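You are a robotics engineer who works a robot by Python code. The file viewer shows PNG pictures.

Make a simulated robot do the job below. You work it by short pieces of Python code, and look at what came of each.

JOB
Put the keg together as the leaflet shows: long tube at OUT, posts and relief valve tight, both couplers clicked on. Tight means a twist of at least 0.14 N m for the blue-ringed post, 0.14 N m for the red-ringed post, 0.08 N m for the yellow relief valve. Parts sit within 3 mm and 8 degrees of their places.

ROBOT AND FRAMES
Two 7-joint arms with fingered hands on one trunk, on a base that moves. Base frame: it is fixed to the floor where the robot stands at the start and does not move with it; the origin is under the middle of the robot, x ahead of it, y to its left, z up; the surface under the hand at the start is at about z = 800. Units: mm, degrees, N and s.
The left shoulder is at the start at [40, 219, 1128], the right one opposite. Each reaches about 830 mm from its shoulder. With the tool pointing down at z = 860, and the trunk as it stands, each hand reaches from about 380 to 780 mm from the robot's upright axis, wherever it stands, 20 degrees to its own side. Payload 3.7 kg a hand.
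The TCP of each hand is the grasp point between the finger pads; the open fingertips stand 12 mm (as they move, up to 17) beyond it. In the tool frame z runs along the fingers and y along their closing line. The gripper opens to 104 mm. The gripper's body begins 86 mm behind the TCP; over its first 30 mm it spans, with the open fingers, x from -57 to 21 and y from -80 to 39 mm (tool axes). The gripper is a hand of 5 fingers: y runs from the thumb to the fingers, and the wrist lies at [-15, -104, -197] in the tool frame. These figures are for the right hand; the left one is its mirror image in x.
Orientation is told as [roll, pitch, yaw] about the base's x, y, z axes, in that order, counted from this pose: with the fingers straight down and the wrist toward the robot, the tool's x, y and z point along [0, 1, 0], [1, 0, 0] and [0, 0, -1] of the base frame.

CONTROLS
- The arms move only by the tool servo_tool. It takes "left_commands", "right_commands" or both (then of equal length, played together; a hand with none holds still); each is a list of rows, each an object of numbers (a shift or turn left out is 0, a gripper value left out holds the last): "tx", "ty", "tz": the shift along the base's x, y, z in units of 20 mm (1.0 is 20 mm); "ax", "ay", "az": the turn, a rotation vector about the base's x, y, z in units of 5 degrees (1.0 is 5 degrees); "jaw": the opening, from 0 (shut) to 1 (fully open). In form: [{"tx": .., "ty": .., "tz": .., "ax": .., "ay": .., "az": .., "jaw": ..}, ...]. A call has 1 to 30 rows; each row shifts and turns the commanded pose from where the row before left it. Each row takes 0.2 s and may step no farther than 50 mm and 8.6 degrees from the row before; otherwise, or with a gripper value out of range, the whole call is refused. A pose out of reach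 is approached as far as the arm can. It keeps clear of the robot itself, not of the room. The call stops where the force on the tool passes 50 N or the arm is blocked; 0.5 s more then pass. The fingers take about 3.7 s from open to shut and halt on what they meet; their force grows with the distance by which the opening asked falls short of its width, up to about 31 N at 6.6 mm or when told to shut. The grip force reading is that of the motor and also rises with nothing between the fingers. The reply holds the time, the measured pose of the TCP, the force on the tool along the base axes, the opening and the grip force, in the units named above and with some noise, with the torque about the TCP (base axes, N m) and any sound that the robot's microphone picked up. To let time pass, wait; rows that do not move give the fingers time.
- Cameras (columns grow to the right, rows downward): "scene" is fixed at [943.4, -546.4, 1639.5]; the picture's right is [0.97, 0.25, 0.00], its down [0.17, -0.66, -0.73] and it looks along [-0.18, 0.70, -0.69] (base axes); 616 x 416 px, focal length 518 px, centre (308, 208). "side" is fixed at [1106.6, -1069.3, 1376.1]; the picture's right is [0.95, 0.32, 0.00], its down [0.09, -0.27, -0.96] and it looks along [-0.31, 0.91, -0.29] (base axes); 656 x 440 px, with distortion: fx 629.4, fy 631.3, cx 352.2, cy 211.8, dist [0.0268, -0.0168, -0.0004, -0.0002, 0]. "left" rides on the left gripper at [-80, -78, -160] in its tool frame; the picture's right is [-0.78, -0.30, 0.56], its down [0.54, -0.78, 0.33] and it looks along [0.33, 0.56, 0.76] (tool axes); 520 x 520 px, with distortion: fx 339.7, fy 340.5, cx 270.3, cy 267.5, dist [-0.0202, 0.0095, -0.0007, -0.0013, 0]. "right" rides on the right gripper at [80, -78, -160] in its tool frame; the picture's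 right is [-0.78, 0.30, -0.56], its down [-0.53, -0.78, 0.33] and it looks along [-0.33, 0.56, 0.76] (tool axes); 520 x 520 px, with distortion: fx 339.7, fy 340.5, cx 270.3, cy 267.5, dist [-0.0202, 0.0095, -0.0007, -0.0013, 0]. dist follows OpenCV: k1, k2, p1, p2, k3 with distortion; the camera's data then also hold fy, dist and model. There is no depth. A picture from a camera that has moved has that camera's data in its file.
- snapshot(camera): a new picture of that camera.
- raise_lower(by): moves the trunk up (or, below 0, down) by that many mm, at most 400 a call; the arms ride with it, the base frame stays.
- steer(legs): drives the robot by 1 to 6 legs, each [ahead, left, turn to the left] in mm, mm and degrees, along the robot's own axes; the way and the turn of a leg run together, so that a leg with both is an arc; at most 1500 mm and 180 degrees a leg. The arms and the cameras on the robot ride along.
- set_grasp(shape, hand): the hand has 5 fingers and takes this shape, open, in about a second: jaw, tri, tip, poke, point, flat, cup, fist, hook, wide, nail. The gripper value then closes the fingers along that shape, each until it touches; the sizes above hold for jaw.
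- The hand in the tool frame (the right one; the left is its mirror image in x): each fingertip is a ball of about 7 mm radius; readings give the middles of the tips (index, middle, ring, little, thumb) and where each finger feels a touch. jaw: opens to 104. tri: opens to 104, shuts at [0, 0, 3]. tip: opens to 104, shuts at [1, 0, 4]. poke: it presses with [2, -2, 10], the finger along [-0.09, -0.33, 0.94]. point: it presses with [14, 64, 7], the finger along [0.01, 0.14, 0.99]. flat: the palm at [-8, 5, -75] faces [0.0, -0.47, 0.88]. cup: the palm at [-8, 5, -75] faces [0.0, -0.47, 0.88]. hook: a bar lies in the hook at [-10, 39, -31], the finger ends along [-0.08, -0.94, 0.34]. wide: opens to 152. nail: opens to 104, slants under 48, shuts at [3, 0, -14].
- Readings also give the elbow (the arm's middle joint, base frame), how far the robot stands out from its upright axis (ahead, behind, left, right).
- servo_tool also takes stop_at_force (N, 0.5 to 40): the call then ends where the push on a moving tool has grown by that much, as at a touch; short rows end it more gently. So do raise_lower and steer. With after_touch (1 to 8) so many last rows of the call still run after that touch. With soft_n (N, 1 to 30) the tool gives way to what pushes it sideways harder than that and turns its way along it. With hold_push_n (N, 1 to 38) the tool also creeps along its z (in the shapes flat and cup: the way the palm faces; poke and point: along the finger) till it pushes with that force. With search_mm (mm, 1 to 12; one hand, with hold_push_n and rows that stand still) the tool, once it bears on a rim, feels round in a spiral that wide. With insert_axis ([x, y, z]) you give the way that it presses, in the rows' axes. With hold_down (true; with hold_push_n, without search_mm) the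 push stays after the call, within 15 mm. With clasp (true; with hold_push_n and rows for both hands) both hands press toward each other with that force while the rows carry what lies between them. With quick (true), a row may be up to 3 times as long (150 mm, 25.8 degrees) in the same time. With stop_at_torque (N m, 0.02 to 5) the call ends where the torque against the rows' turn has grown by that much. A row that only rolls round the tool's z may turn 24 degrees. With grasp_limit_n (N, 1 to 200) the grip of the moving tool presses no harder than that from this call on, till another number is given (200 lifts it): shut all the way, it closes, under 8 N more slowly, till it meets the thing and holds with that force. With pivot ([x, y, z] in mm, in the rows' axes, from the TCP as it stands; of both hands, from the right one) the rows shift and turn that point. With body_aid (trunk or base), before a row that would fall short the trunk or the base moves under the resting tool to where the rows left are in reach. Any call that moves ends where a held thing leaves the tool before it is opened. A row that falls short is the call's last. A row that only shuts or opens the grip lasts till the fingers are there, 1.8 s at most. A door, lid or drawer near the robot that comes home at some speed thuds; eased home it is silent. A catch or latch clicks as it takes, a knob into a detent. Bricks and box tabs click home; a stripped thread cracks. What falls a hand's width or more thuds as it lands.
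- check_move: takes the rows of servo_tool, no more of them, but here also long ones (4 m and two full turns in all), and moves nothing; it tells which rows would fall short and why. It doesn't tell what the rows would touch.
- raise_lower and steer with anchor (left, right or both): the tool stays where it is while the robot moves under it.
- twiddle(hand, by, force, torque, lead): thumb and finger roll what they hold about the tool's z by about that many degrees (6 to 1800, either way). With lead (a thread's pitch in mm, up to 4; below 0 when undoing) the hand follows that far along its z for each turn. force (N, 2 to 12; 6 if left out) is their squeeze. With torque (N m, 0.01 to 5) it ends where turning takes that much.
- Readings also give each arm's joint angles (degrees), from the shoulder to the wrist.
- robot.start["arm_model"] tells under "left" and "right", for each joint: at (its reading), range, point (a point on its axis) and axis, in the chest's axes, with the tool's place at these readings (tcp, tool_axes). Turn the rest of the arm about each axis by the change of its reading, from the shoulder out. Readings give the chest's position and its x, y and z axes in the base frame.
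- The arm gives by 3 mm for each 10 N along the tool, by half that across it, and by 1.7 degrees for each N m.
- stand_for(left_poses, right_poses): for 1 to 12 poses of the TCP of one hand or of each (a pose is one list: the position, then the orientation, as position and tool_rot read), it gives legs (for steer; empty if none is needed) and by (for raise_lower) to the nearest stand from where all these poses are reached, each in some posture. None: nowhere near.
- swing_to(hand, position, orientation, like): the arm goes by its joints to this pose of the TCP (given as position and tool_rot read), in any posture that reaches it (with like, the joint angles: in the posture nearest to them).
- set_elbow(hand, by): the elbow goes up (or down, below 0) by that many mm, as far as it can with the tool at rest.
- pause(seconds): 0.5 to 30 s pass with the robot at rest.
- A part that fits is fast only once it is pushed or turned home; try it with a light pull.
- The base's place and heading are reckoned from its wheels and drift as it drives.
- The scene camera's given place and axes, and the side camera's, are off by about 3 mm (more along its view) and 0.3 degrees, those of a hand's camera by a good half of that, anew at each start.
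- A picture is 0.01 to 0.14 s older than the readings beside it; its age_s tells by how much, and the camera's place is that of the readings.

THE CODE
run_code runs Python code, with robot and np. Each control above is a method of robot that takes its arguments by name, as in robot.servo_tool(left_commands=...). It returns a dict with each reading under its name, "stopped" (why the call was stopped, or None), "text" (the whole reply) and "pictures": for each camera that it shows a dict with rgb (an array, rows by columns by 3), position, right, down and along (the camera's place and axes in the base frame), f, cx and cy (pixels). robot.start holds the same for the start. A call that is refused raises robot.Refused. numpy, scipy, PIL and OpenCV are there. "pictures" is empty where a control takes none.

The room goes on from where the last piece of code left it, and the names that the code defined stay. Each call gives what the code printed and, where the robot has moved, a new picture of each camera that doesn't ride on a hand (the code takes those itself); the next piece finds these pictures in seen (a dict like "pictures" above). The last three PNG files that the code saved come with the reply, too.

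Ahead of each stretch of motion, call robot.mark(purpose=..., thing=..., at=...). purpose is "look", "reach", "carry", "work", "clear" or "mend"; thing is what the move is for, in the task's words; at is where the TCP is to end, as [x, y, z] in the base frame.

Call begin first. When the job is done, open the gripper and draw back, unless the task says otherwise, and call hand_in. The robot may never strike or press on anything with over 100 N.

Request:
begin()

```text
The code runs in /workdir/runs/start0.
time_s: 0.0
left_position: [528.2, 218.5, 1148.3]
left_tool_rot: [0.0, 0.1, 0.0]
left_ft_force: [-0.5, -0.1, 0.2]
left_ft_torque: [0.02, -0.02, -0.01]
left_finger_gap: 103.6
left_grasp_force: 0.1
left_shape: jaw
left_fingertips: [[-5.5, 57.5, 3.2], [10.8, 59.1, 2.8], [28.0, 60.3, -0.4], [43.0, 57.1, -18.7], [-0.1, -58.8, 2.3]]
left_joint angles: [90.9, 38.9, -47.3, 95.6, 63.1, -108.6, 41.7]
left_elbow: [298.1, 405.9, 1146.5]
right_position: [542.8, -230.9, 1164.4]
right_tool_rot: [0.0, 0.1, 0.0]
right_ft_force: [-0.4, 0.0, 0.7]
right_ft_torque: [0.02, -0.02, 0.0]
right_finger_gap: 103.5
right_grasp_force: 0.0
right_shape: jaw
right_fingertips: [[5.5, 58.8, 3.6], [-11.0, 58.8, 4.1], [-27.2, 58.8, 0.6], [-43.1, 57.5, -19.5], [-0.5, -58.8, 2.8]]
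right_joint angles: [120.0, 45.9, -88.8, 89.6, -94.9, 86.0, -136.2]
right_elbow: [243.8, -432.6, 1246.4]
trunk travel left (down, up): [-365.0, 106.0]
robot x, y, heading: [1.0, -0.7, -0.0]
stands out: [619.0, 365.0, 486.0, 500.0]
chest position: [2.8, 0.3, 1127.3]
chest axes: [[1.0, 0.0, -0.0024], [0.0, 1.0, 0.0001], [0.0024, -0.0001, 1.0]]
at 0 s; pictures: scene, side
```

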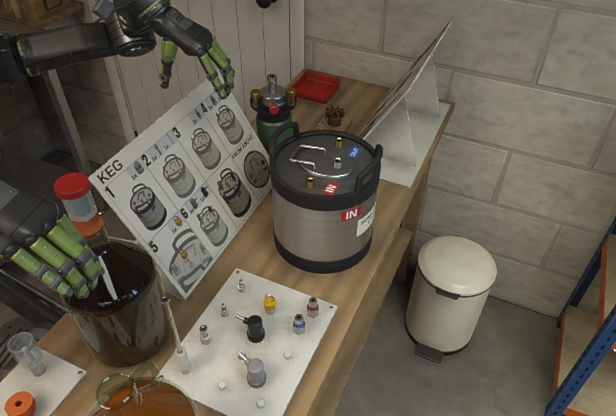

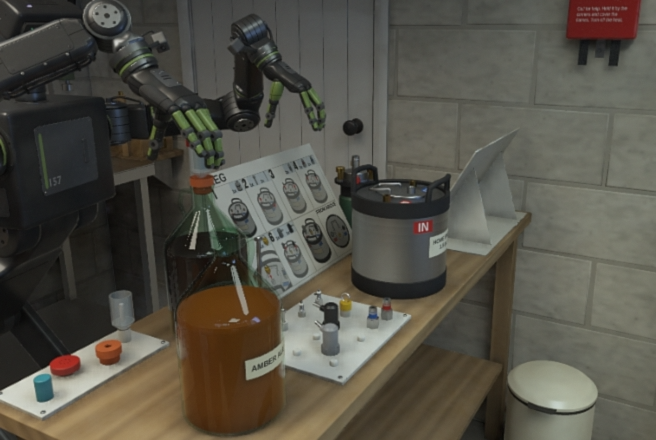

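```python
import numpy as np, cv2, json
from PIL import Image
print(robot.start.keys())
print(json.dumps(robot.start['arm_model'],default=str))
P={}
for c in ['scene','side','left','right']:
    r=robot.snapshot(camera=c)
    P[c]=r['pictures'][c]
    print(c,{k:v for k,v in P[c].items() if k!='rgb'})
def save(img,name,box=None,s=1):
    if isinstance(img,dict): img=img['rgb']
    im=Image.fromarray(np.asarray(img).astype(np.uint8))
    if box: im=im.crop(box)
    if s!=1: im=im.resize((int(im.width*s),int(im.height*s)),Image.LANCZOS)
    im.save(name)
save(P['left'],'l.png',s=2);save(P['right'],'r.png',s=2);save(P['scene'],'s.png',(80,70,290,310),5)
```

```text
dict_keys(['stopped', 'text', 'time_s', 'left_position', 'left_tool_rot', 'left_ft_force', 'left_ft_torque', 'left_finger_gap', 'left_grasp_force', 'left_shape', 'left_fingertips', 'left_joint angles', 'left_elbow', 'right_position', 'right_tool_rot', 'right_ft_force', 'right_ft_torque', 'right_finger_gap', 'right_grasp_force', 'right_shape', 'right_fingertips', 'right_joint angles', 'right_elbow', 'trunk travel left (down, up)', 'robot x, y, heading', 'stands out', 'chest position', 'chest axes', 'pictures', 'arm_model'])
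{"left": {"at": [90.93, 38.89, -47.27, 95.59, 63.05, -108.6, 41.67], "range": [[-66.0, 170.0], [-23.0, 147.0], [-147.0, 147.0], [2.0, 144.0], [-164.0, 164.0], [-115.0, 115.0], [-172.0, 172.0]], "point": [[37.3, 150.8, 0.7], [37.3, 219.3, 0.7], [111.4, 279.0, 2.0], [293.2, 407.0, 19.0], [344.3, 359.3, 84.5], [418.0, 233.8, 220.4], [451.3, 233.8, 176.6]], "axis": [[0.0, -1.0, 0.0001], [-0.0186, 0.0001, 0.9998], [-0.7783, -0.6278, -0.0144], [0.4395, -0.5282, -0.7265], [-0.3705, 0.6302, -0.6824], [-0.5302, -0.7467, -0.4017], [-0.6047, 0.0009, 0.7965]], "slides": [false, false, false, false, false, false, false], "tcp": [523.2, 218.7, 23.5], "tool_axes": [[0.0008, 1.0, -0.0004], [1.0, -0.0008, 0.0036], [0.0036, -0.0005, -1.0]]}, "right": {"at": [119.97, 45.87, -88.83, 89.55, -94.92, 86.03, -136.2], "range": [[-66.0, 170.0], [-23.0, 147.0], [-147.0, 147.0], [2.0, 144.0], [-164.0, 164.0], [-115.0, 115.0], [-172.0, 172.0]], "point": [[37.3, -150.5, 0.7], [37.3, -219.0, 0.7], [94.7, -287.3, 33.9], [240.6, -432.7, 119.1], [310.2, -382.5, 161.6], [432.7, -245.0, 237.3], [466.0, -245.0, 193.5]], "axis": [[0.0, -1.0, 0.0001], [0.5016, -0.0001, -0.8651], [0.6024, -0.7177, 0.3493], [-0.5141, -0.0141, 0.8576], [0.6152, 0.6906, 0.3802], [-0.5513, 0.7216, -0.4186], [0.6047, 0.0, -0.7964]], "slides": [false, false, false, false, false, false, false], "tcp": [537.9, -230.0, 40.5], "tool_axes": [[-0.0001, 1.0, -0.0001], [1.0, 0.0001, 0.0037], [0.0037, -0.0001, -1.0]]}}
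scene {'position': array([ 943.4, -546.4, 1639.5]), 'right': array([0.9678, 0.2516, 0.    ]), 'down': array([ 0.1726, -0.6641, -0.7275]), 'along': array([-0.183 ,  0.704 , -0.6862]), 'f': 517.9, 'cx': 308.0, 'cy': 208.0, 'age_s': 0.019}
side {'position': array([ 1106.6, -1069.3,  1376.1]), 'right': array([0.9474, 0.3199, 0.    ]), 'down': array([ 0.0928, -0.2747, -0.957 ]), 'along': array([-0.3062,  0.9067, -0.29  ]), 'f': 629.4, 'cx': 352.2, 'cy': 211.8, 'fy': 631.3, 'dist': array([ 0.0268, -0.0168, -0.0004, -0.0002,  0.    ]), 'model': 'radial', 'age_s': 0.028}
left {'position': array([ 451.6,  138.7, 1308.8]), 'right': array([-0.2977, -0.7756, -0.5566]), 'down': array([-0.7772,  0.5355, -0.3305]), 'along': array([ 0.5544,  0.3342, -0.7622]), 'f': 339.7, 'cx': 270.3, 'cy': 267.5, 'fy': 340.5, 'dist': array([-0.0202,  0.0095, -0.0007, -0.0013,  0.    ]), 'model': 'radial', 'age_s': 0.033}
right {'position': array([ 464.2, -149.8, 1324.9]), 'right': array([ 0.2969, -0.7764,  0.556 ]), 'down': array([-0.7778, -0.5344, -0.3308]), 'along': array([ 0.5539, -0.3342, -0.7626]), 'f': 339.7, 'cx': 270.3, 'cy': 267.5, 'fy': 340.5, 'dist': array([-0.0202,  0.0095, -0.0007, -0.0013,  0.    ]), 'model': 'radial', 'age_s': 0.048}
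at 0 s; pictures: l.png, r.png, s.png
```

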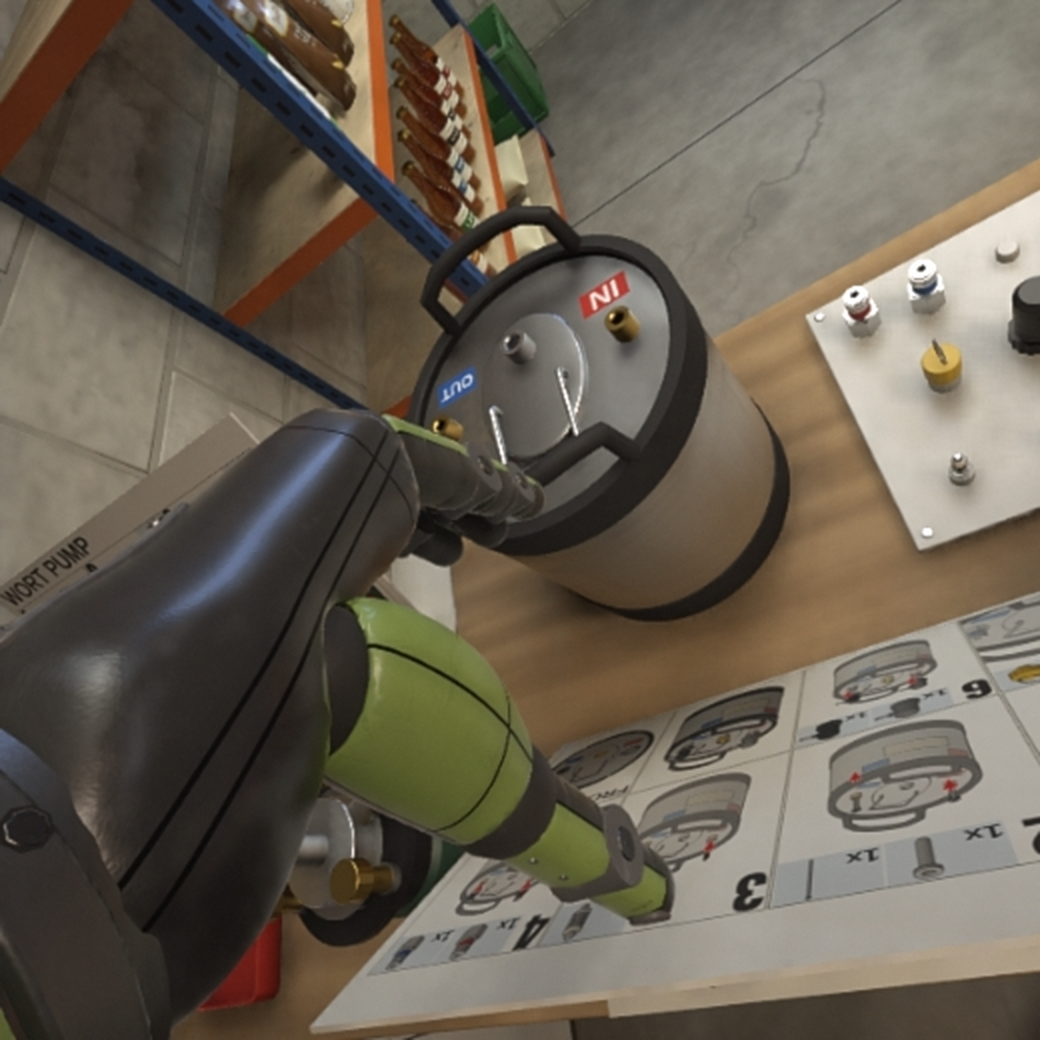

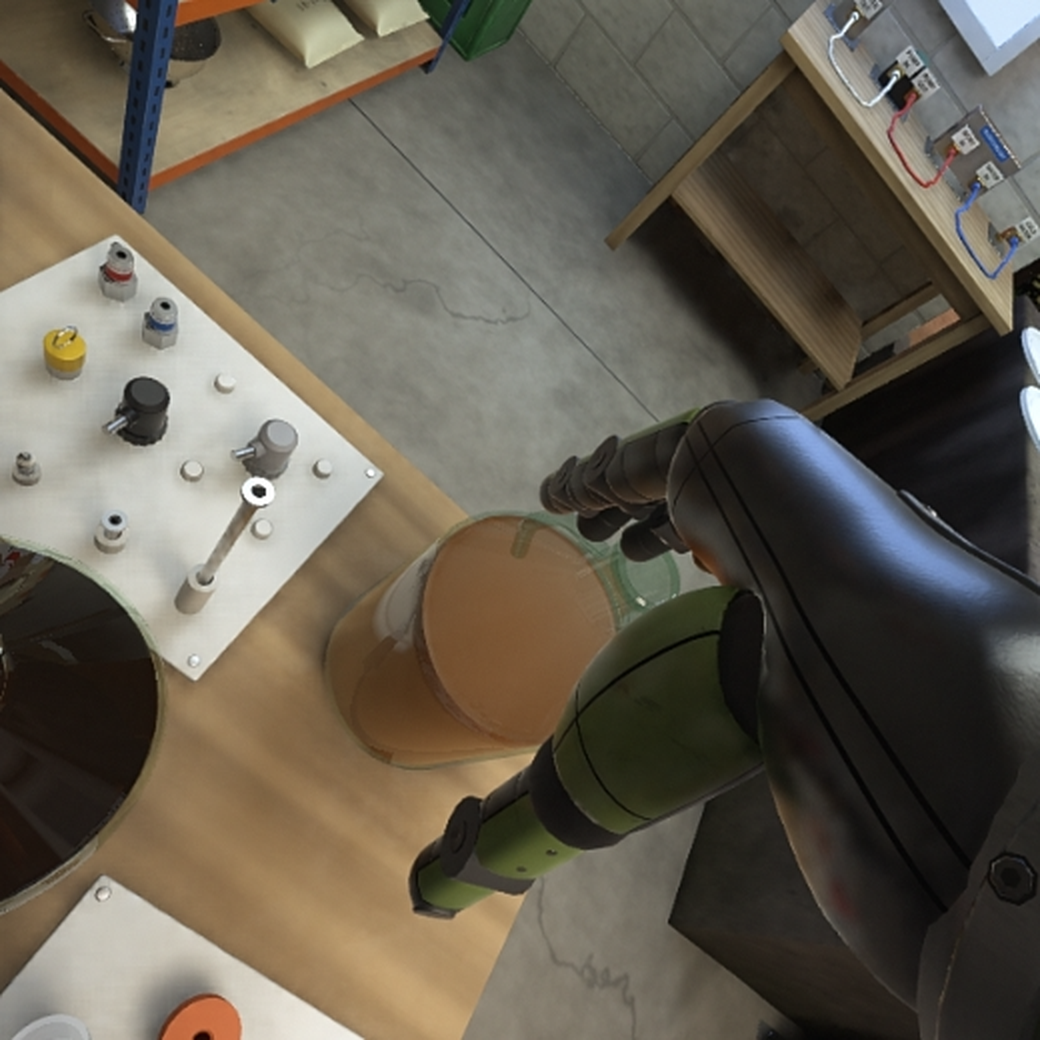

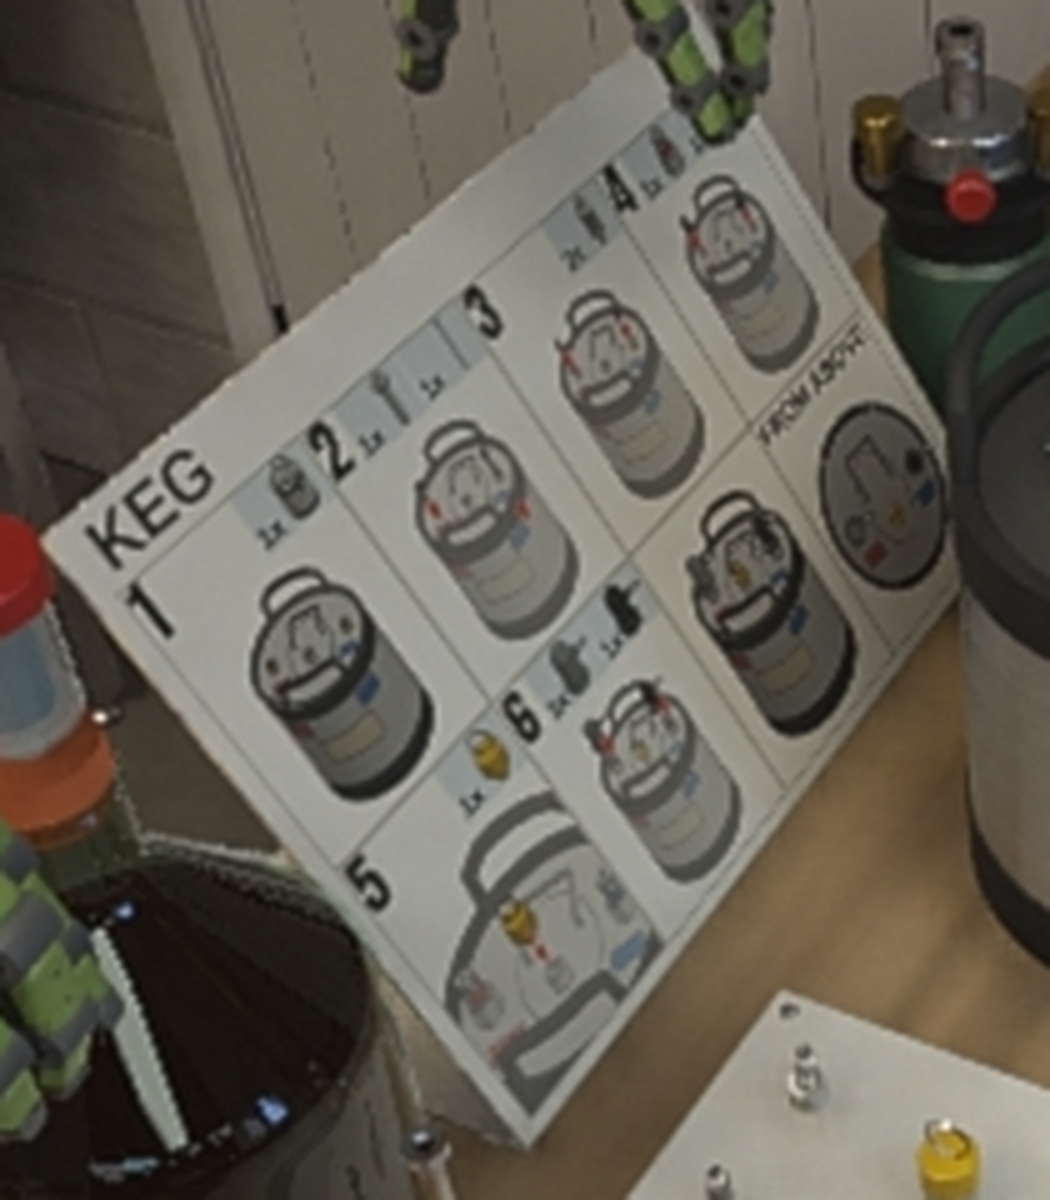

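```python
def avg(c,n=6):
    ps=[robot.snapshot(camera=c)['pictures'][c] for i in range(n)]
    p=dict(ps[-1]); p['rgb']=np.mean([q['rgb'].astype(float) for q in ps],0).round().astype(np.uint8)
    for k in ['position','right','down','along']:
        p[k]=np.mean([q[k] for q in ps],0)
    return p
for c in P: P[c]=avg(c,6)
P0=dict(P)
def K(p): return np.array([[p['f'],0,p['cx']],[0,p.get('fy',p['f']),p['cy']],[0,0,1.]])
def D(p): return np.array(p.get('dist',np.zeros(5)),float)
def Rm(p):
    R=np.array([p['right'],p['down'],p['along']],float)
    u,s,v=np.linalg.svd(R); return u@v
def ray(p,uv):
    n=cv2.undistortPoints(np.array([[uv]],float),K(p),D(p))[0,0]
    d=Rm(p).T@np.array([n[0],n[1],1]); return np.array(p['position'],float),d/np.linalg.norm(d)
def proj(p,X):
    X=np.atleast_2d(np.array(X,float)); c=(X-p['position'])@Rm(p).T
    return cv2.projectPoints(c,np.zeros(3),np.zeros(3),K(p),D(p))[0][:,0].squeeze()
def atz(p,uv,z):
    o,d=ray(p,uv); return o+d*(z-o[2])/d[2]
def tri(*obs):
    A=np.zeros((3,3));b=np.zeros(3)
    for p,uv in obs:
        o,d=ray(p,uv);M=np.eye(3)-np.outer(d,d);A+=M;b+=M@o
    X=np.linalg.solve(A,b)
    return X.round(1),[ (proj(p,X)-np.array(uv)).round(1).tolist() for p,uv in obs]
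from PIL import ImageDraw
def zoom(p,name,box,s,grid=10,marks=None):
    img=p['rgb'] if isinstance(p,dict) else p
    x0,y0,x1,y1=[int(v) for v in box]
    im=Image.fromarray(img).crop((x0,y0,x1,y1)).resize(((x1-x0)*s,(y1-y0)*s),Image.BICUBIC)
    d=ImageDraw.Draw(im)
    if grid:
        for x in range((x0//grid+1)*grid,x1,grid):
            X=(x-x0+.5)*s; d.line([(X,0),(X,8)],fill=(0,255,0)); d.text((X+2,8),str(x),fill=(0,255,0))
        for y in range((y0//grid+1)*grid,y1,grid):
            Y=(y-y0+.5)*s; d.line([(0,Y),(8,Y)],fill=(0,255,0)); d.text((10,Y-5),str(y),fill=(0,255,0))
        for x in range((x0//grid+1)*grid,x1,grid):
            for y in range((y0//grid+1)*grid,y1,grid):
                X=(x-x0+.5)*s;Y=(y-y0+.5)*s; d.ellipse([X-1,Y-1,X+1,Y+1],fill=(0,255,0))
    if marks is not None:
        for m in np.atleast_2d(marks):
            X=(m[0]-x0+.5)*s;Y=(m[1]-y0+.5)*s; d.ellipse([X-1.5,Y-1.5,X+1.5,Y+1.5],fill=(255,0,255))
    im.save(name); return im
zoom(P['scene'],'a.png',(150,260,350,416),6)
zoom(P['side'],'b.png',(260,270,420,390),7)
src=np.float32([[88,177.5],[213,77],[271,185],[185.5,299.5]])
H=cv2.getPerspectiveTransform(src,np.float32([[0,0],[1400,0],[1400,950],[0,950]]))
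Image.fromarray(cv2.warpPerspective(P['scene']['rgb'],H,(1450,980),flags=cv2.INTER_CUBIC)).save('c.png')
```

```text
at 0 s; pictures: a.png, b.png, c.png
```

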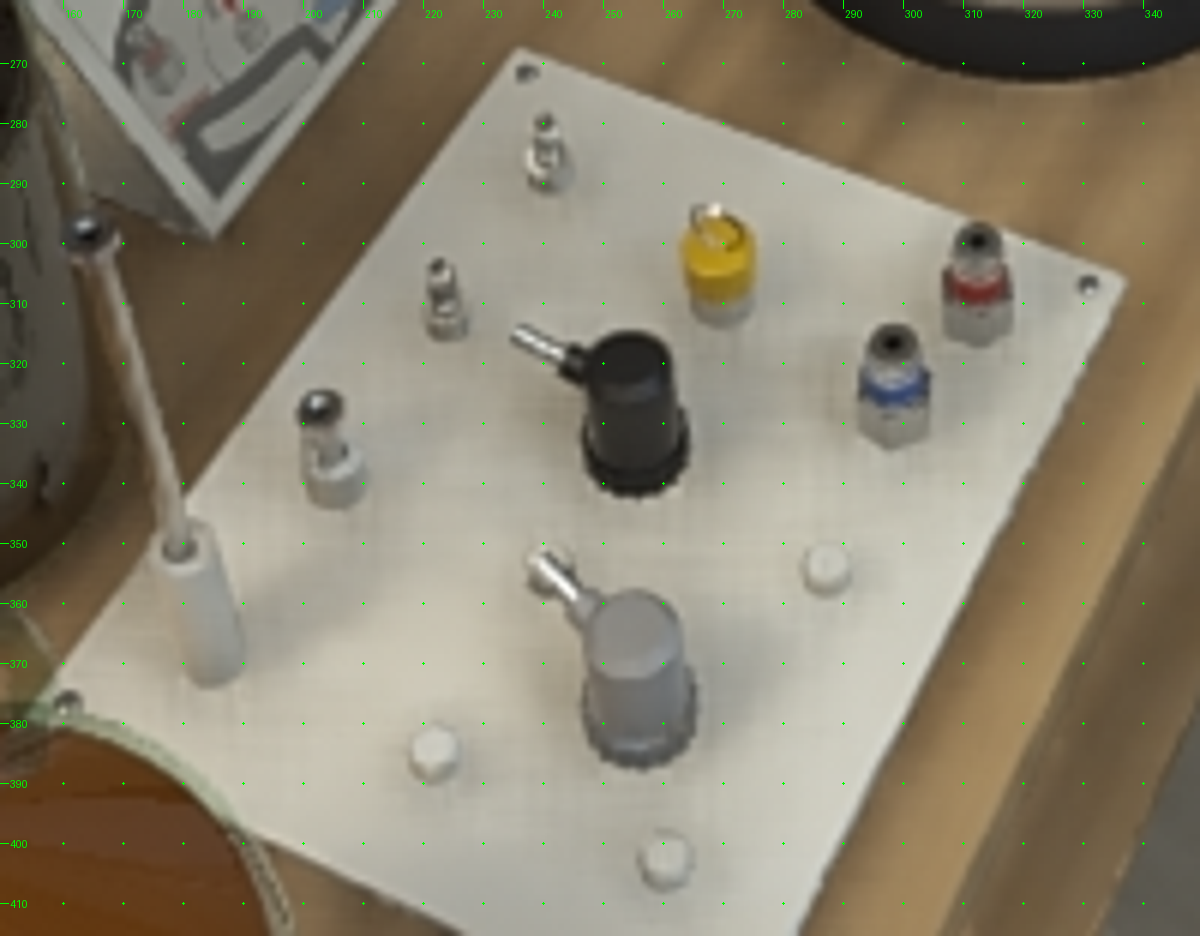

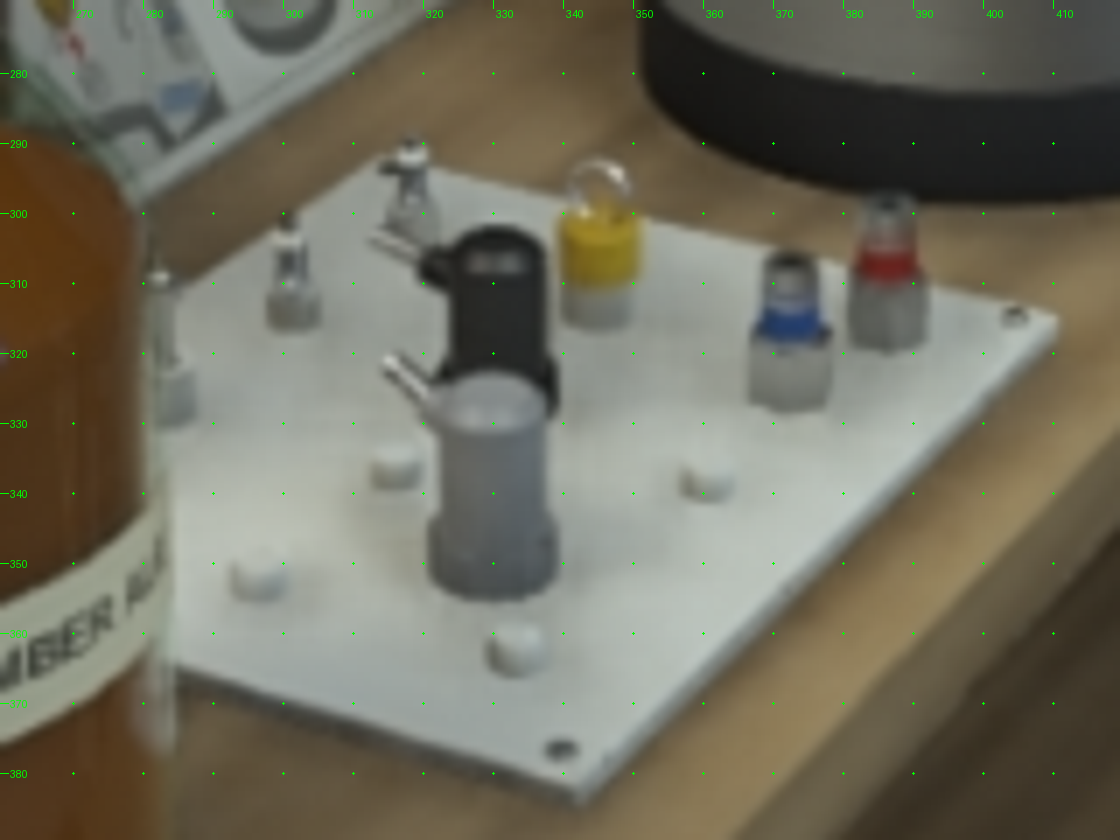

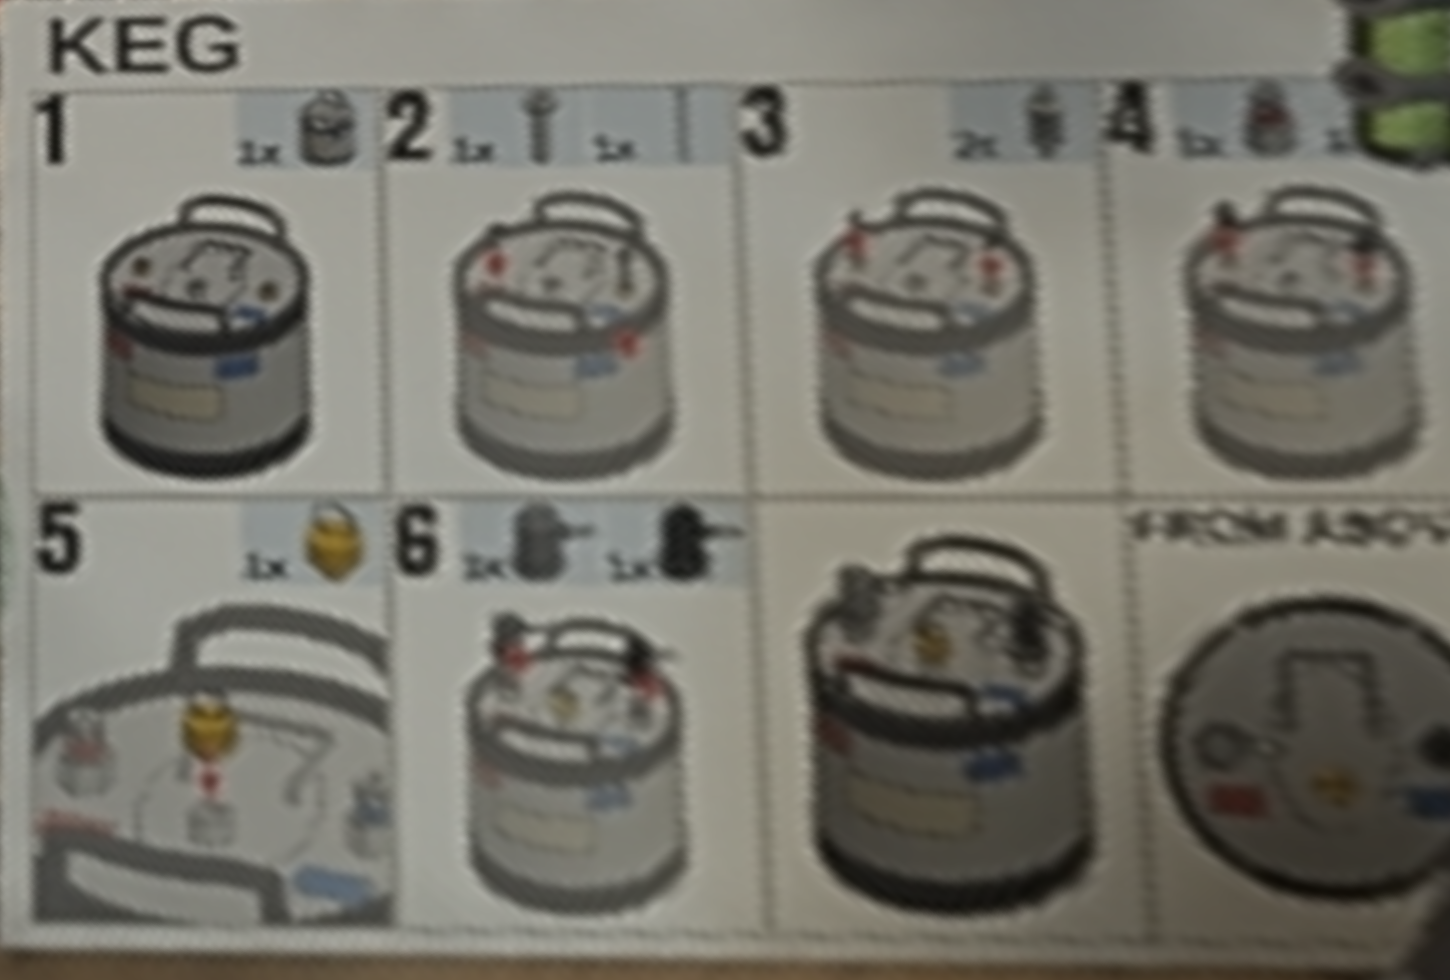

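```python
zoom(P['right'],'a.png',(0,110,200,345),5)
zoom(P['left'],'b.png',(395,105,520,285),6)
zoom(P['left'],'c.png',(195,95,365,285),6)
```

```text
at 0 s; pictures: a.png, b.png, c.png
```

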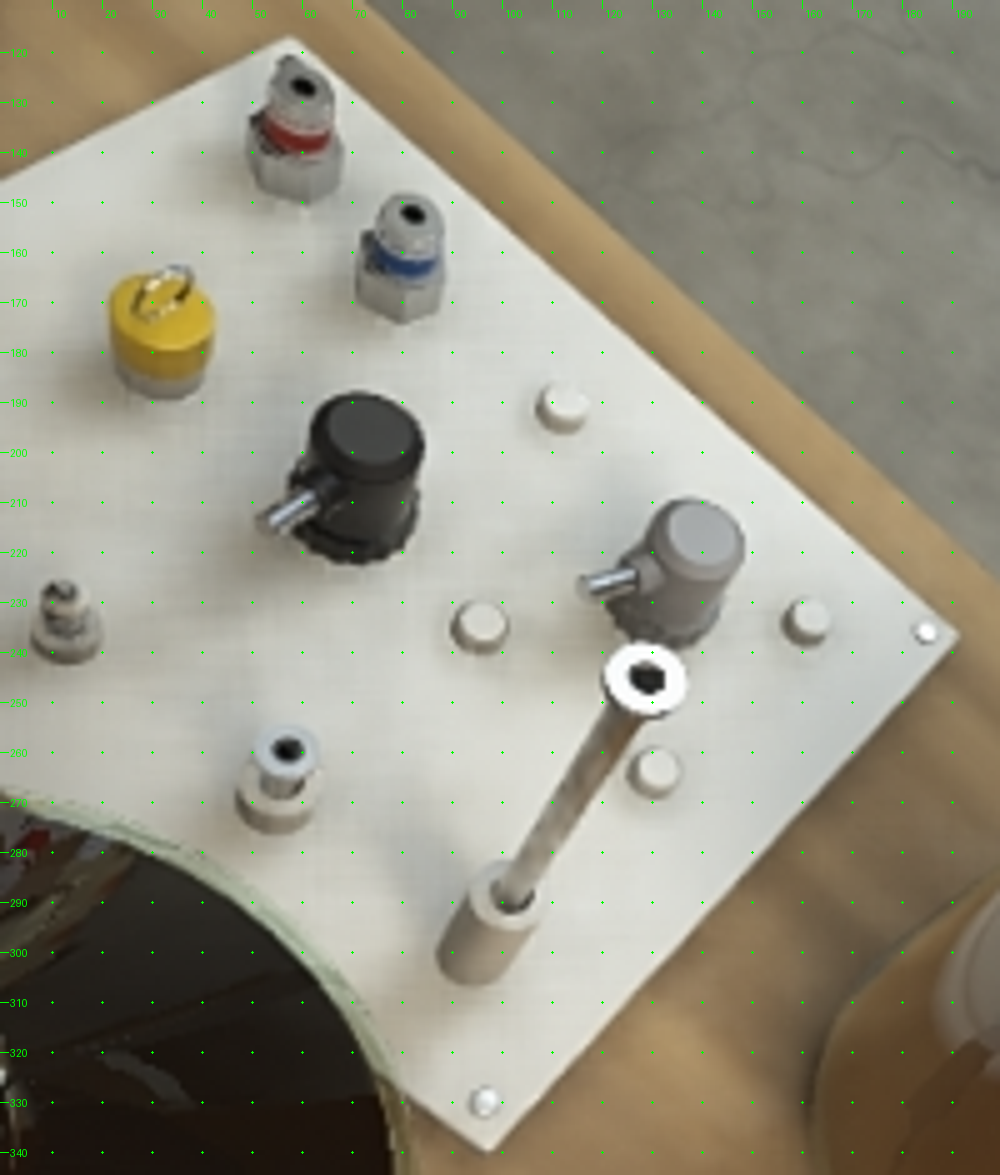

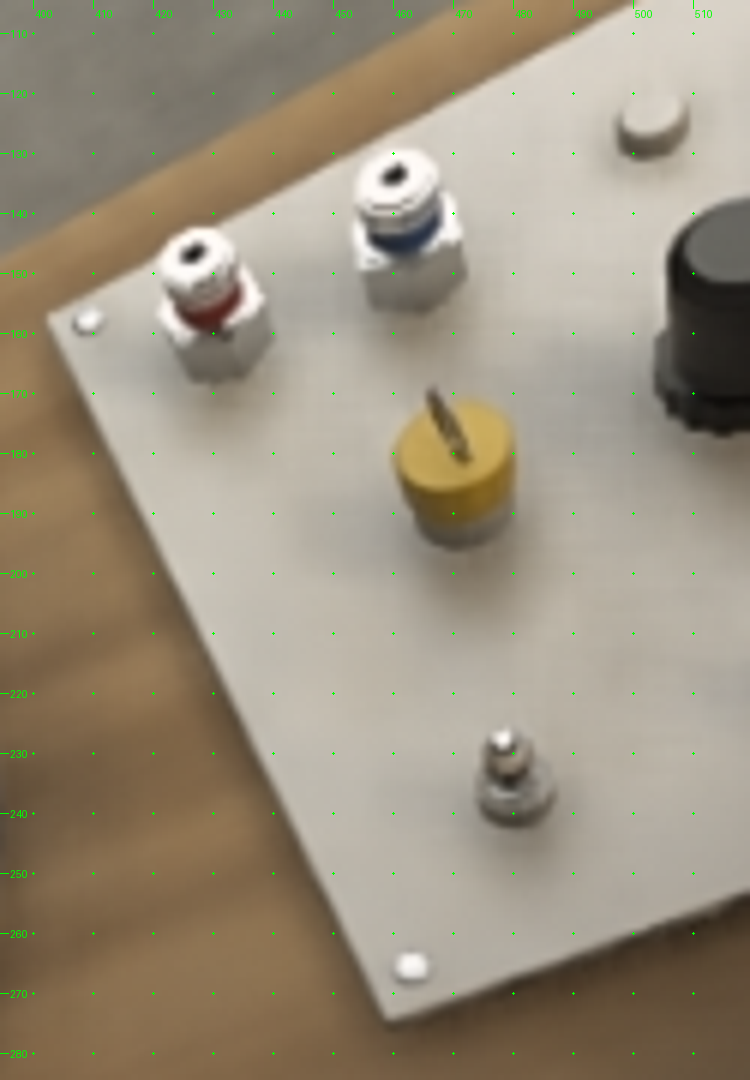

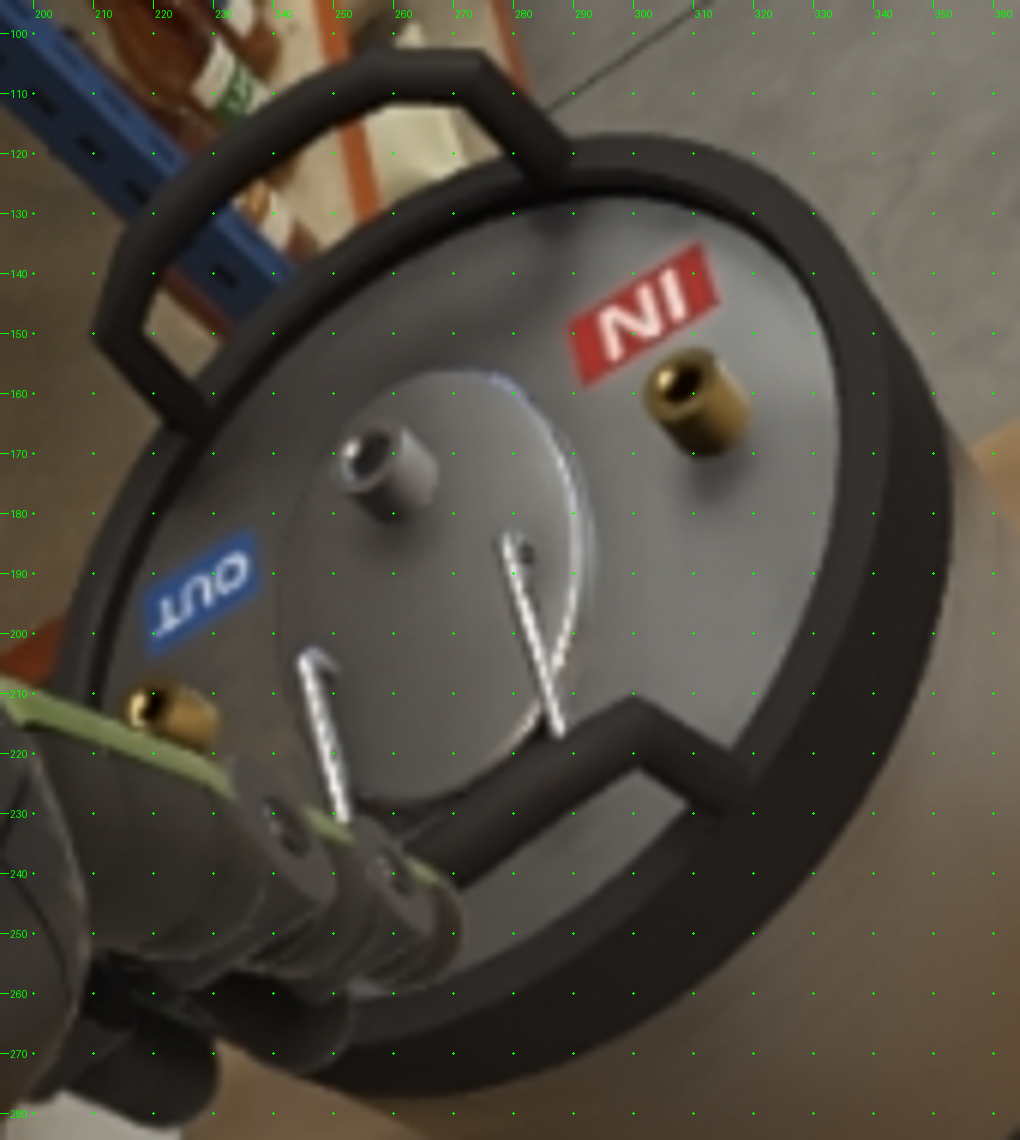

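```python
zoom(P['scene'],'a2.png',(260,110,390,220),9)
zoom(P['side'],'b2.png',(335,150,465,240),9)
Hs=cv2.getPerspectiveTransform(src,np.float32([[0,0],[1400,0],[1400,950],[0,950]])-np.float32([350,450]))
Image.fromarray(np.clip(cv2.warpPerspective(P['scene']['rgb'],Hs,(1300,550),flags=cv2.INTER_CUBIC)*1.6,0,255).astype(np.uint8)).save('c2.png')
```

```text
at 0 s; pictures: a2.png, b2.png, c2.png
```

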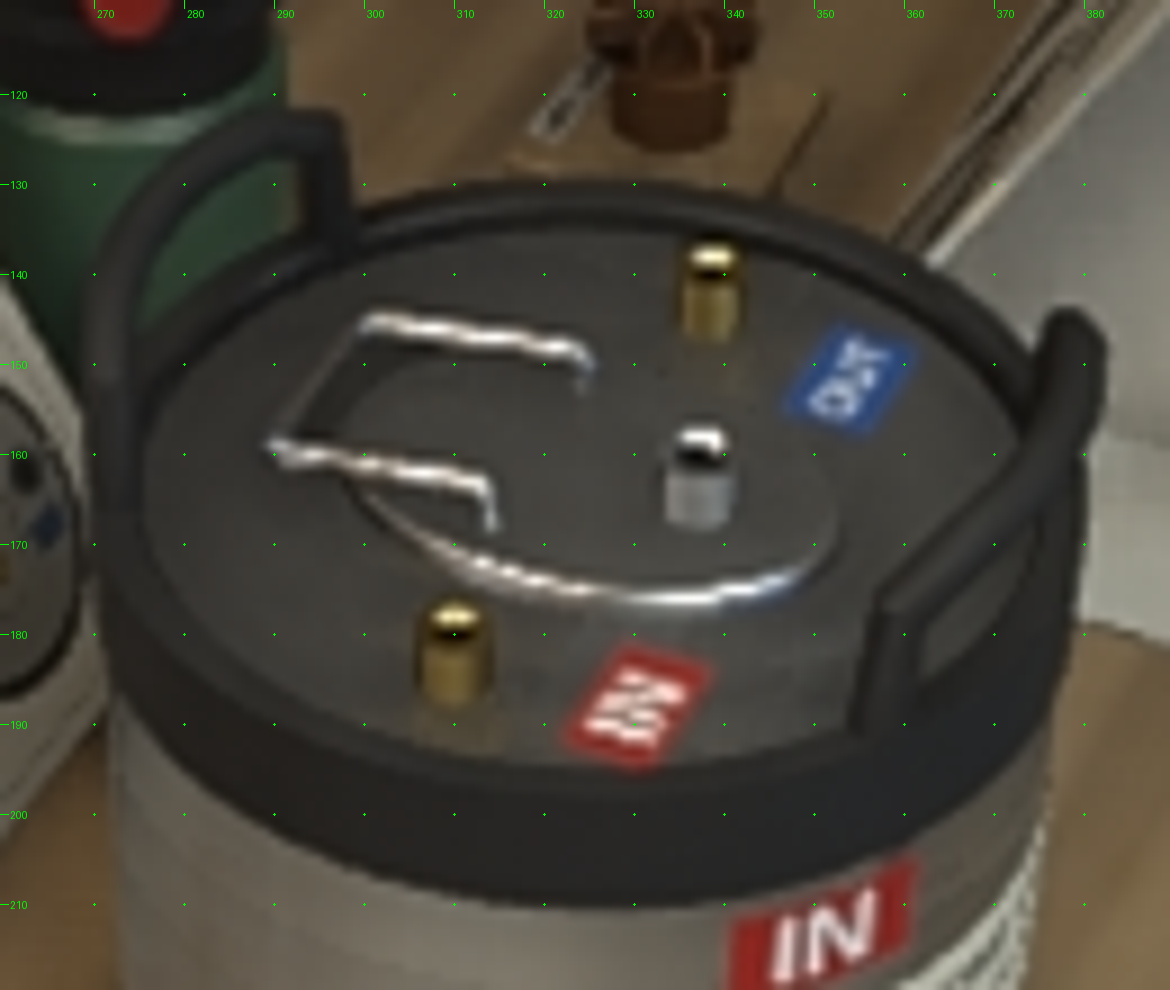

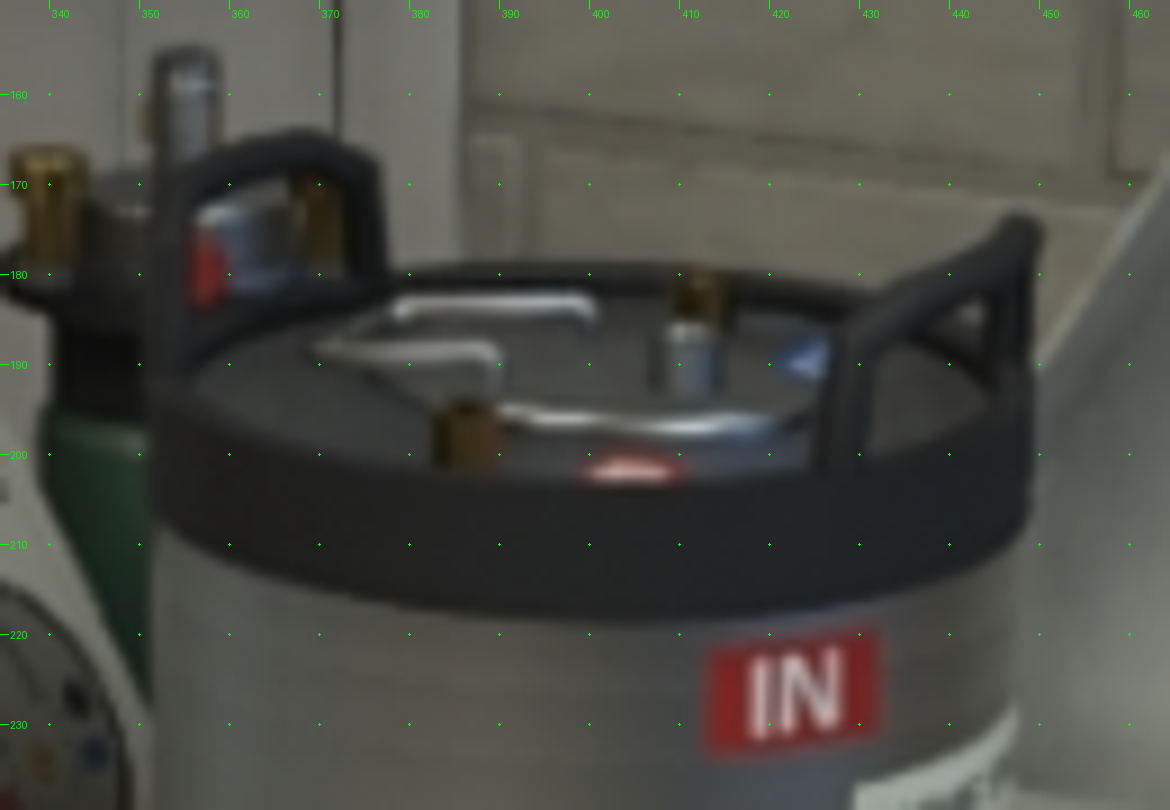

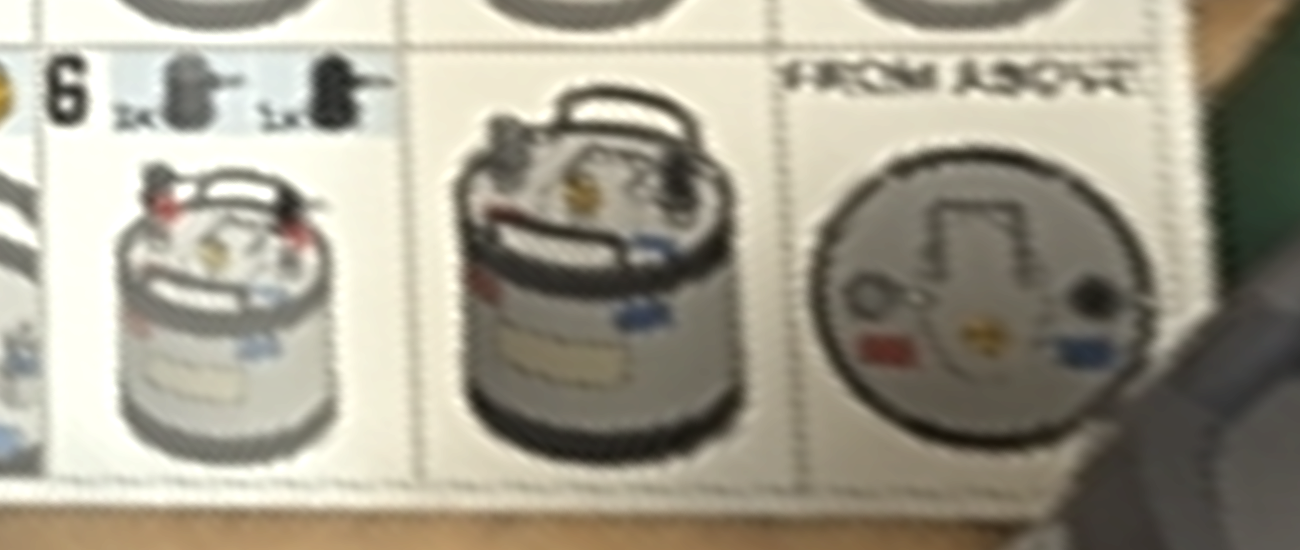

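```python
def uz(box,s): return lambda X,Y:(box[0]+X/s-.5,box[1]+Y/s-.5)
sc=uz((150,260),6); sd=uz((260,270),7); rr=uz((0,110),5); ll=uz((395,105),6); lk=uz((195,95),6); sk=uz((260,110),9); dk=uz((335,150),9)
OBS={
'red':dict(scene=sc(977,241),side=sd(889,202),right=rr(303,87),left=ll(194,252)),
'blue':dict(scene=sc(892,343),side=sd(790,260),right=rr(413,214),left=ll(394,175)),
'long':dict(scene=sc(89,232),right=rr(646,678)),
'short':dict(scene=sc(320,407),right=rr(287,750)),
'pop1':dict(scene=sc(439,265),side=sd(288,213),right=rr(62,588)),
'pop2':dict(scene=sc(544,121),side=sd(410,141),left=ll(503,738)),
'yel':dict(scene=sc(717,240),side=sd(600,220),right=rr(163,310),left=ll(454,445)),
'black':dict(scene=sc(630,358),side=sd(497,242),right=rr(367,430)),
'grey':dict(scene=sc(634,620),side=sd(492,393),right=rr(698,533)),
's1':dict(scene=sc(526,72),left=ll(411,966)),
's2':dict(scene=sc(1088,285),side=sd(1015,317),left=ll(87,320)),
's3':dict(side=sd(561,749),right=rr(927,632)),
's4':dict(scene=sc(68,702),right=rr(485,1101)),
'c1':dict(scene=sc(519,46),left=ll(388,1023)),
'c2':dict(scene=sc(1128,281),side=sd(1059,318),left=ll(47,316),right=rr(291,35)),
'c3':dict(side=sd(581,789),right=rr(960,636)),
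'k1':dict(scene=sc(827,564),side=sd(708,472),right=rr(564,405),left=ll(652,117)),
'k2':dict(scene=sc(666,856),side=sd(518,640),right=rr(808,618)),
'k3':dict(scene=sc(434,746),side=sd(258,568),right=rr(657,769)),
'IN':dict(scene=sk(454,622),side=dk(466,405),left=lk(680,382)),
'OUT':dict(scene=sk(711,262),side=dk(703,283),left=lk(150,708)),
'PRV':dict(scene=sk(701,447),side=dk(690,333),left=lk(368,459)),
'inl1':dict(scene=sk(624,643),left=lk(583,390)),
'inl2':dict(scene=sk(714,664),left=lk(564,324)),
'inl4':dict(scene=sk(561,745),left=lk(722,303)),
'outl':dict(scene=sk(783,414),left=lk(260,595)),
'outl2':dict(scene=sk(868,435),left=lk(251,530)),
'holder':dict(scene=sc(180,547),right=rr(511,892)),
}
for k,o in OBS.items(): print(k,*tri(*[(P0[c],uv) for c,uv in o.items()]))
from scipy.optimize import least_squares
from scipy.spatial.transform import Rotation as Rot
def adj(p,v):
    q=dict(p);R=Rm(p); q['position']=p['position']+R.T@v[:3]
    R2=Rot.from_rotvec(np.radians(v[3:])).as_matrix()@R
    q['right'],q['down'],q['along']=R2; return q
cams=['scene','side','left','right']; keys=list(OBS)
def res(x):
    Q={c:adj(P0[c],x[6*i:6*i+6]) for i,c in enumerate(cams)};r=[]
    for j,k in enumerate(keys):
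        for c,uv in OBS[k].items(): r+=list((proj(Q[c],x[24+3*j:27+3*j])-uv)/0.4)
    for i,c in enumerate(cams):
        s=1 if i<2 else .55
        r+=list(x[6*i:6*i+6]/np.array([2,2,3.5,.2,.2,.2])/s)
    return np.array(r)
x0=np.r_[np.zeros(24),np.concatenate([tri(*[(P0[c],uv) for c,uv in OBS[k].items()])[0] for k in keys])]
so=least_squares(res,x0,loss='soft_l1');print(so.cost, so.x[:24].reshape(4,6).round(2))
CAL={c:so.x[6*i:6*i+6] for i,c in enumerate(cams)}
X={k:so.x[24+3*j:27+3*j] for j,k in enumerate(keys)}
Q0={c:adj(P0[c],CAL[c]) for c in cams}
for k,o in OBS.items(): print(k,X[k].round(1),tri(*[(Q0[c],uv) for c,uv in o.items()])[1])
```

```text
red [804.   28.9 850.7] [[0.9, -2.3], [-1.5, 1.5], [2.2, 0.3], [-0.4, 0.2]]
blue [788.4 -14.  850.2] [[1.0, -2.4], [-1.3, 1.4], [2.0, 0.6], [-0.2, 0.1]]
long [ 618.2 -143.4 1010.9] [[1.0, -0.9], [0.9, 1.9]]
short [629.  -79.6 846.9] [[1.1, -1.1], [1.0, 2.0]]
pop1 [641.1 -16.7 843.4] [[0.7, -2.6], [-0.9, 1.4], [2.6, 0.5]]
pop2 [653.9  45.7 841.5] [[1.1, -1.8], [-0.7, 1.2], [1.4, -0.8]]
yel [722.9  14.8 840.5] [[1.0, -1.7], [-1.4, 1.0], [1.7, 0.5], [-0.5, -0.0]]
black [715.3 -45.3 858.8] [[0.8, -2.2], [-1.0, 1.3], [1.7, 0.4]]
grey [ 744.9 -127.9  858.7] [[1.0, -2.0], [-1.1, 1.2], [1.3, 0.2]]
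s1 [629.8  85.3 809.1] [[1.0, -0.5], [1.8, 0.5]]
s2 [837.   48.4 811.5] [[1.2, -1.8], [-1.2, 1.4], [0.6, -0.9]]
s3 [ 790.6 -201.9  810.8] [[-0.6, 0.4], [0.0, -0.7]]
s4 [ 582.9 -168.2  807.7] [[1.6, -1.2], [1.0, 2.2]]
c1 [622.1  96.8 807. ] [[0.7, -0.3], [1.2, 0.4]]
c2 [847.7  57.1 808.6] [[0.8, -2.6], [-1.3, 1.5], [-0.3, 0.3], [2.5, 0.8]]
c3 [ 799.1 -212.5  807.8] [[-0.8, 0.5], [0.0, -0.9]]
k1 [783.8 -72.1 815.2] [[1.1, -2.1], [-1.3, 1.1], [1.8, 0.5], [-0.4, 0.4]]
k2 [ 766.4 -169.5  815.2] [[1.6, -2.9], [-1.4, 1.5], [1.6, 0.6]]
k3 [ 692.1 -156.5  815.6] [[1.3, -2.2], [-1.0, 1.0], [1.4, 0.7]]
IN [ 762.3  168.7 1022. ] [[0.6, -1.4], [-1.0, 1.5], [-0.5, -1.4]]
OUT [ 786.8  306.1 1021.2] [[0.5, -1.1], [-0.8, 1.3], [-0.4, -1.0]]
PRV [ 800.2  233.4 1026.2] [[0.6, -1.3], [-1.1, 1.7], [-0.9, -1.5]]
inl1 [ 793.8  188.4 1004.8] [[0.4, -0.5], [0.9, 0.2]]
inl2 [ 813.7  185.1 1005.7] [[0.3, -0.4], [0.6, 0.1]]
inl4 [ 788.5  154.5 1004.2] [[0.4, -0.5], [1.0, 0.2]]
outl [ 810.1  277.3 1003. ] [[0.4, -0.7], [1.2, 0.3]]
outl2 [ 830.   273.5 1003.5] [[0.4, -0.6], [1.0, 0.2]]
holder [ 617.6 -143.8  867. ] [[1.5, -1.3], [1.1, 2.3]]
18.23095340660196 [[ 0.14  0.47  1.78 -0.14 -0.16  0.19]
 [-0.65  1.14  1.36  0.19 -0.01 -0.03]
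 [-0.75  0.28 -0.27  0.06  0.02  0.04]
 [ 0.8   0.08  0.52  0.04 -0.24  0.02]]
red [805.8  29.  848.2] [[0.1, -0.1], [-0.2, 0.2], [0.1, -0.2], [-0.0, 0.0]]
blue [790.3 -14.1 847.8] [[0.1, -0.1], [-0.1, 0.1], [0.0, 0.1], [0.0, -0.1]]
long [ 620.4 -143.8 1011.5] [[-0.1, 0.1], [-0.1, -0.2]]
short [631.5 -80.2 848.2] [[-0.0, 0.0], [-0.0, -0.0]]
pop1 [642.7 -16.4 840.2] [[-0.4, -0.5], [0.2, 0.4], [0.5, -0.1]]
pop2 [655.2  47.5 837.9] [[0.0, -0.2], [0.3, 0.0], [0.7, 0.2]]
yel [724.8  14.6 837.6] [[0.1, 0.4], [-0.2, -0.2], [-0.4, 0.0], [-0.4, -0.2]]
black [717.2 -45.8 856.5] [[-0.3, 0.1], [0.2, 0.0], [-0.1, -0.1]]
grey [ 746.7 -128.8  856.9] [[-0.3, 0.4], [0.1, -0.2], [-0.3, -0.3]]
s1 [631.5  87.5 808.8] [[0.2, -0.1], [0.3, 0.1]]
s2 [838.4  50.3 808.3] [[0.2, -0.1], [-0.0, -0.0], [0.3, 0.1]]
s3 [ 792.3 -206.   809.1] [[-0.0, 0.0], [0.0, -0.1]]
s4 [ 585.7 -168.6  809.6] [[0.1, -0.1], [0.1, 0.2]]
c1 [623.5  98.7 806.7] [[-0.2, 0.1], [-0.3, -0.1]]
c2 [849.7  57.5 806.2] [[-0.0, -0.4], [0.0, 0.2], [0.0, 0.1], [0.4, 0.2]]
c3 [ 800.8 -216.6  806.2] [[-0.2, 0.1], [0.0, -0.3]]
k1 [785.7 -72.5 813. ] [[0.0, 0.2], [-0.0, -0.2], [-0.0, 0.0], [-0.2, 0.1]]
k2 [ 768.2 -170.4  813.6] [[0.2, -0.3], [-0.2, 0.1], [0.2, 0.1]]
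k3 [ 694.  -157.3  813.7] [[-0.1, 0.3], [0.2, -0.2], [-0.2, 0.2]]
IN [ 763.3  170.6 1019.2] [[-0.1, 0.2], [-0.0, -0.0], [-0.3, -0.0]]
OUT [ 787.8  309.  1018.4] [[-0.1, 0.4], [0.2, -0.3], [0.0, 0.3]]
PRV [ 801.1  235.8 1023.2] [[-0.0, 0.2], [-0.1, 0.1], [-0.5, -0.2]]
inl1 [ 795.4  190.5 1004.8] [[-0.0, 0.0], [-0.0, -0.0]]
inl2 [ 815.2  187.1 1005.7] [[-0.1, 0.1], [-0.2, -0.1]]
inl4 [ 790.   156.4 1004.2] [[0.0, -0.0], [0.1, 0.0]]
outl [ 811.7  279.9 1003.1] [[0.1, -0.2], [0.4, 0.1]]
outl2 [ 831.5  276.  1003.6] [[0.1, -0.1], [0.2, 0.0]]
holder [ 620.1 -144.2  868.4] [[0.2, -0.2], [0.1, 0.3]]
at 0 s; pictures: none, as the robot has not moved
```

```python
zoom(P['side'],'a.png',(0,100,340,440),4,grid=20)
zoom(P['scene'],'b.png',(0,150,240,416),5,grid=20)
zoom(P['right'],'c.png',(0,230,380,520),3,grid=20)
```

```text
at 0 s; pictures: a.png, b.png, c.png
```

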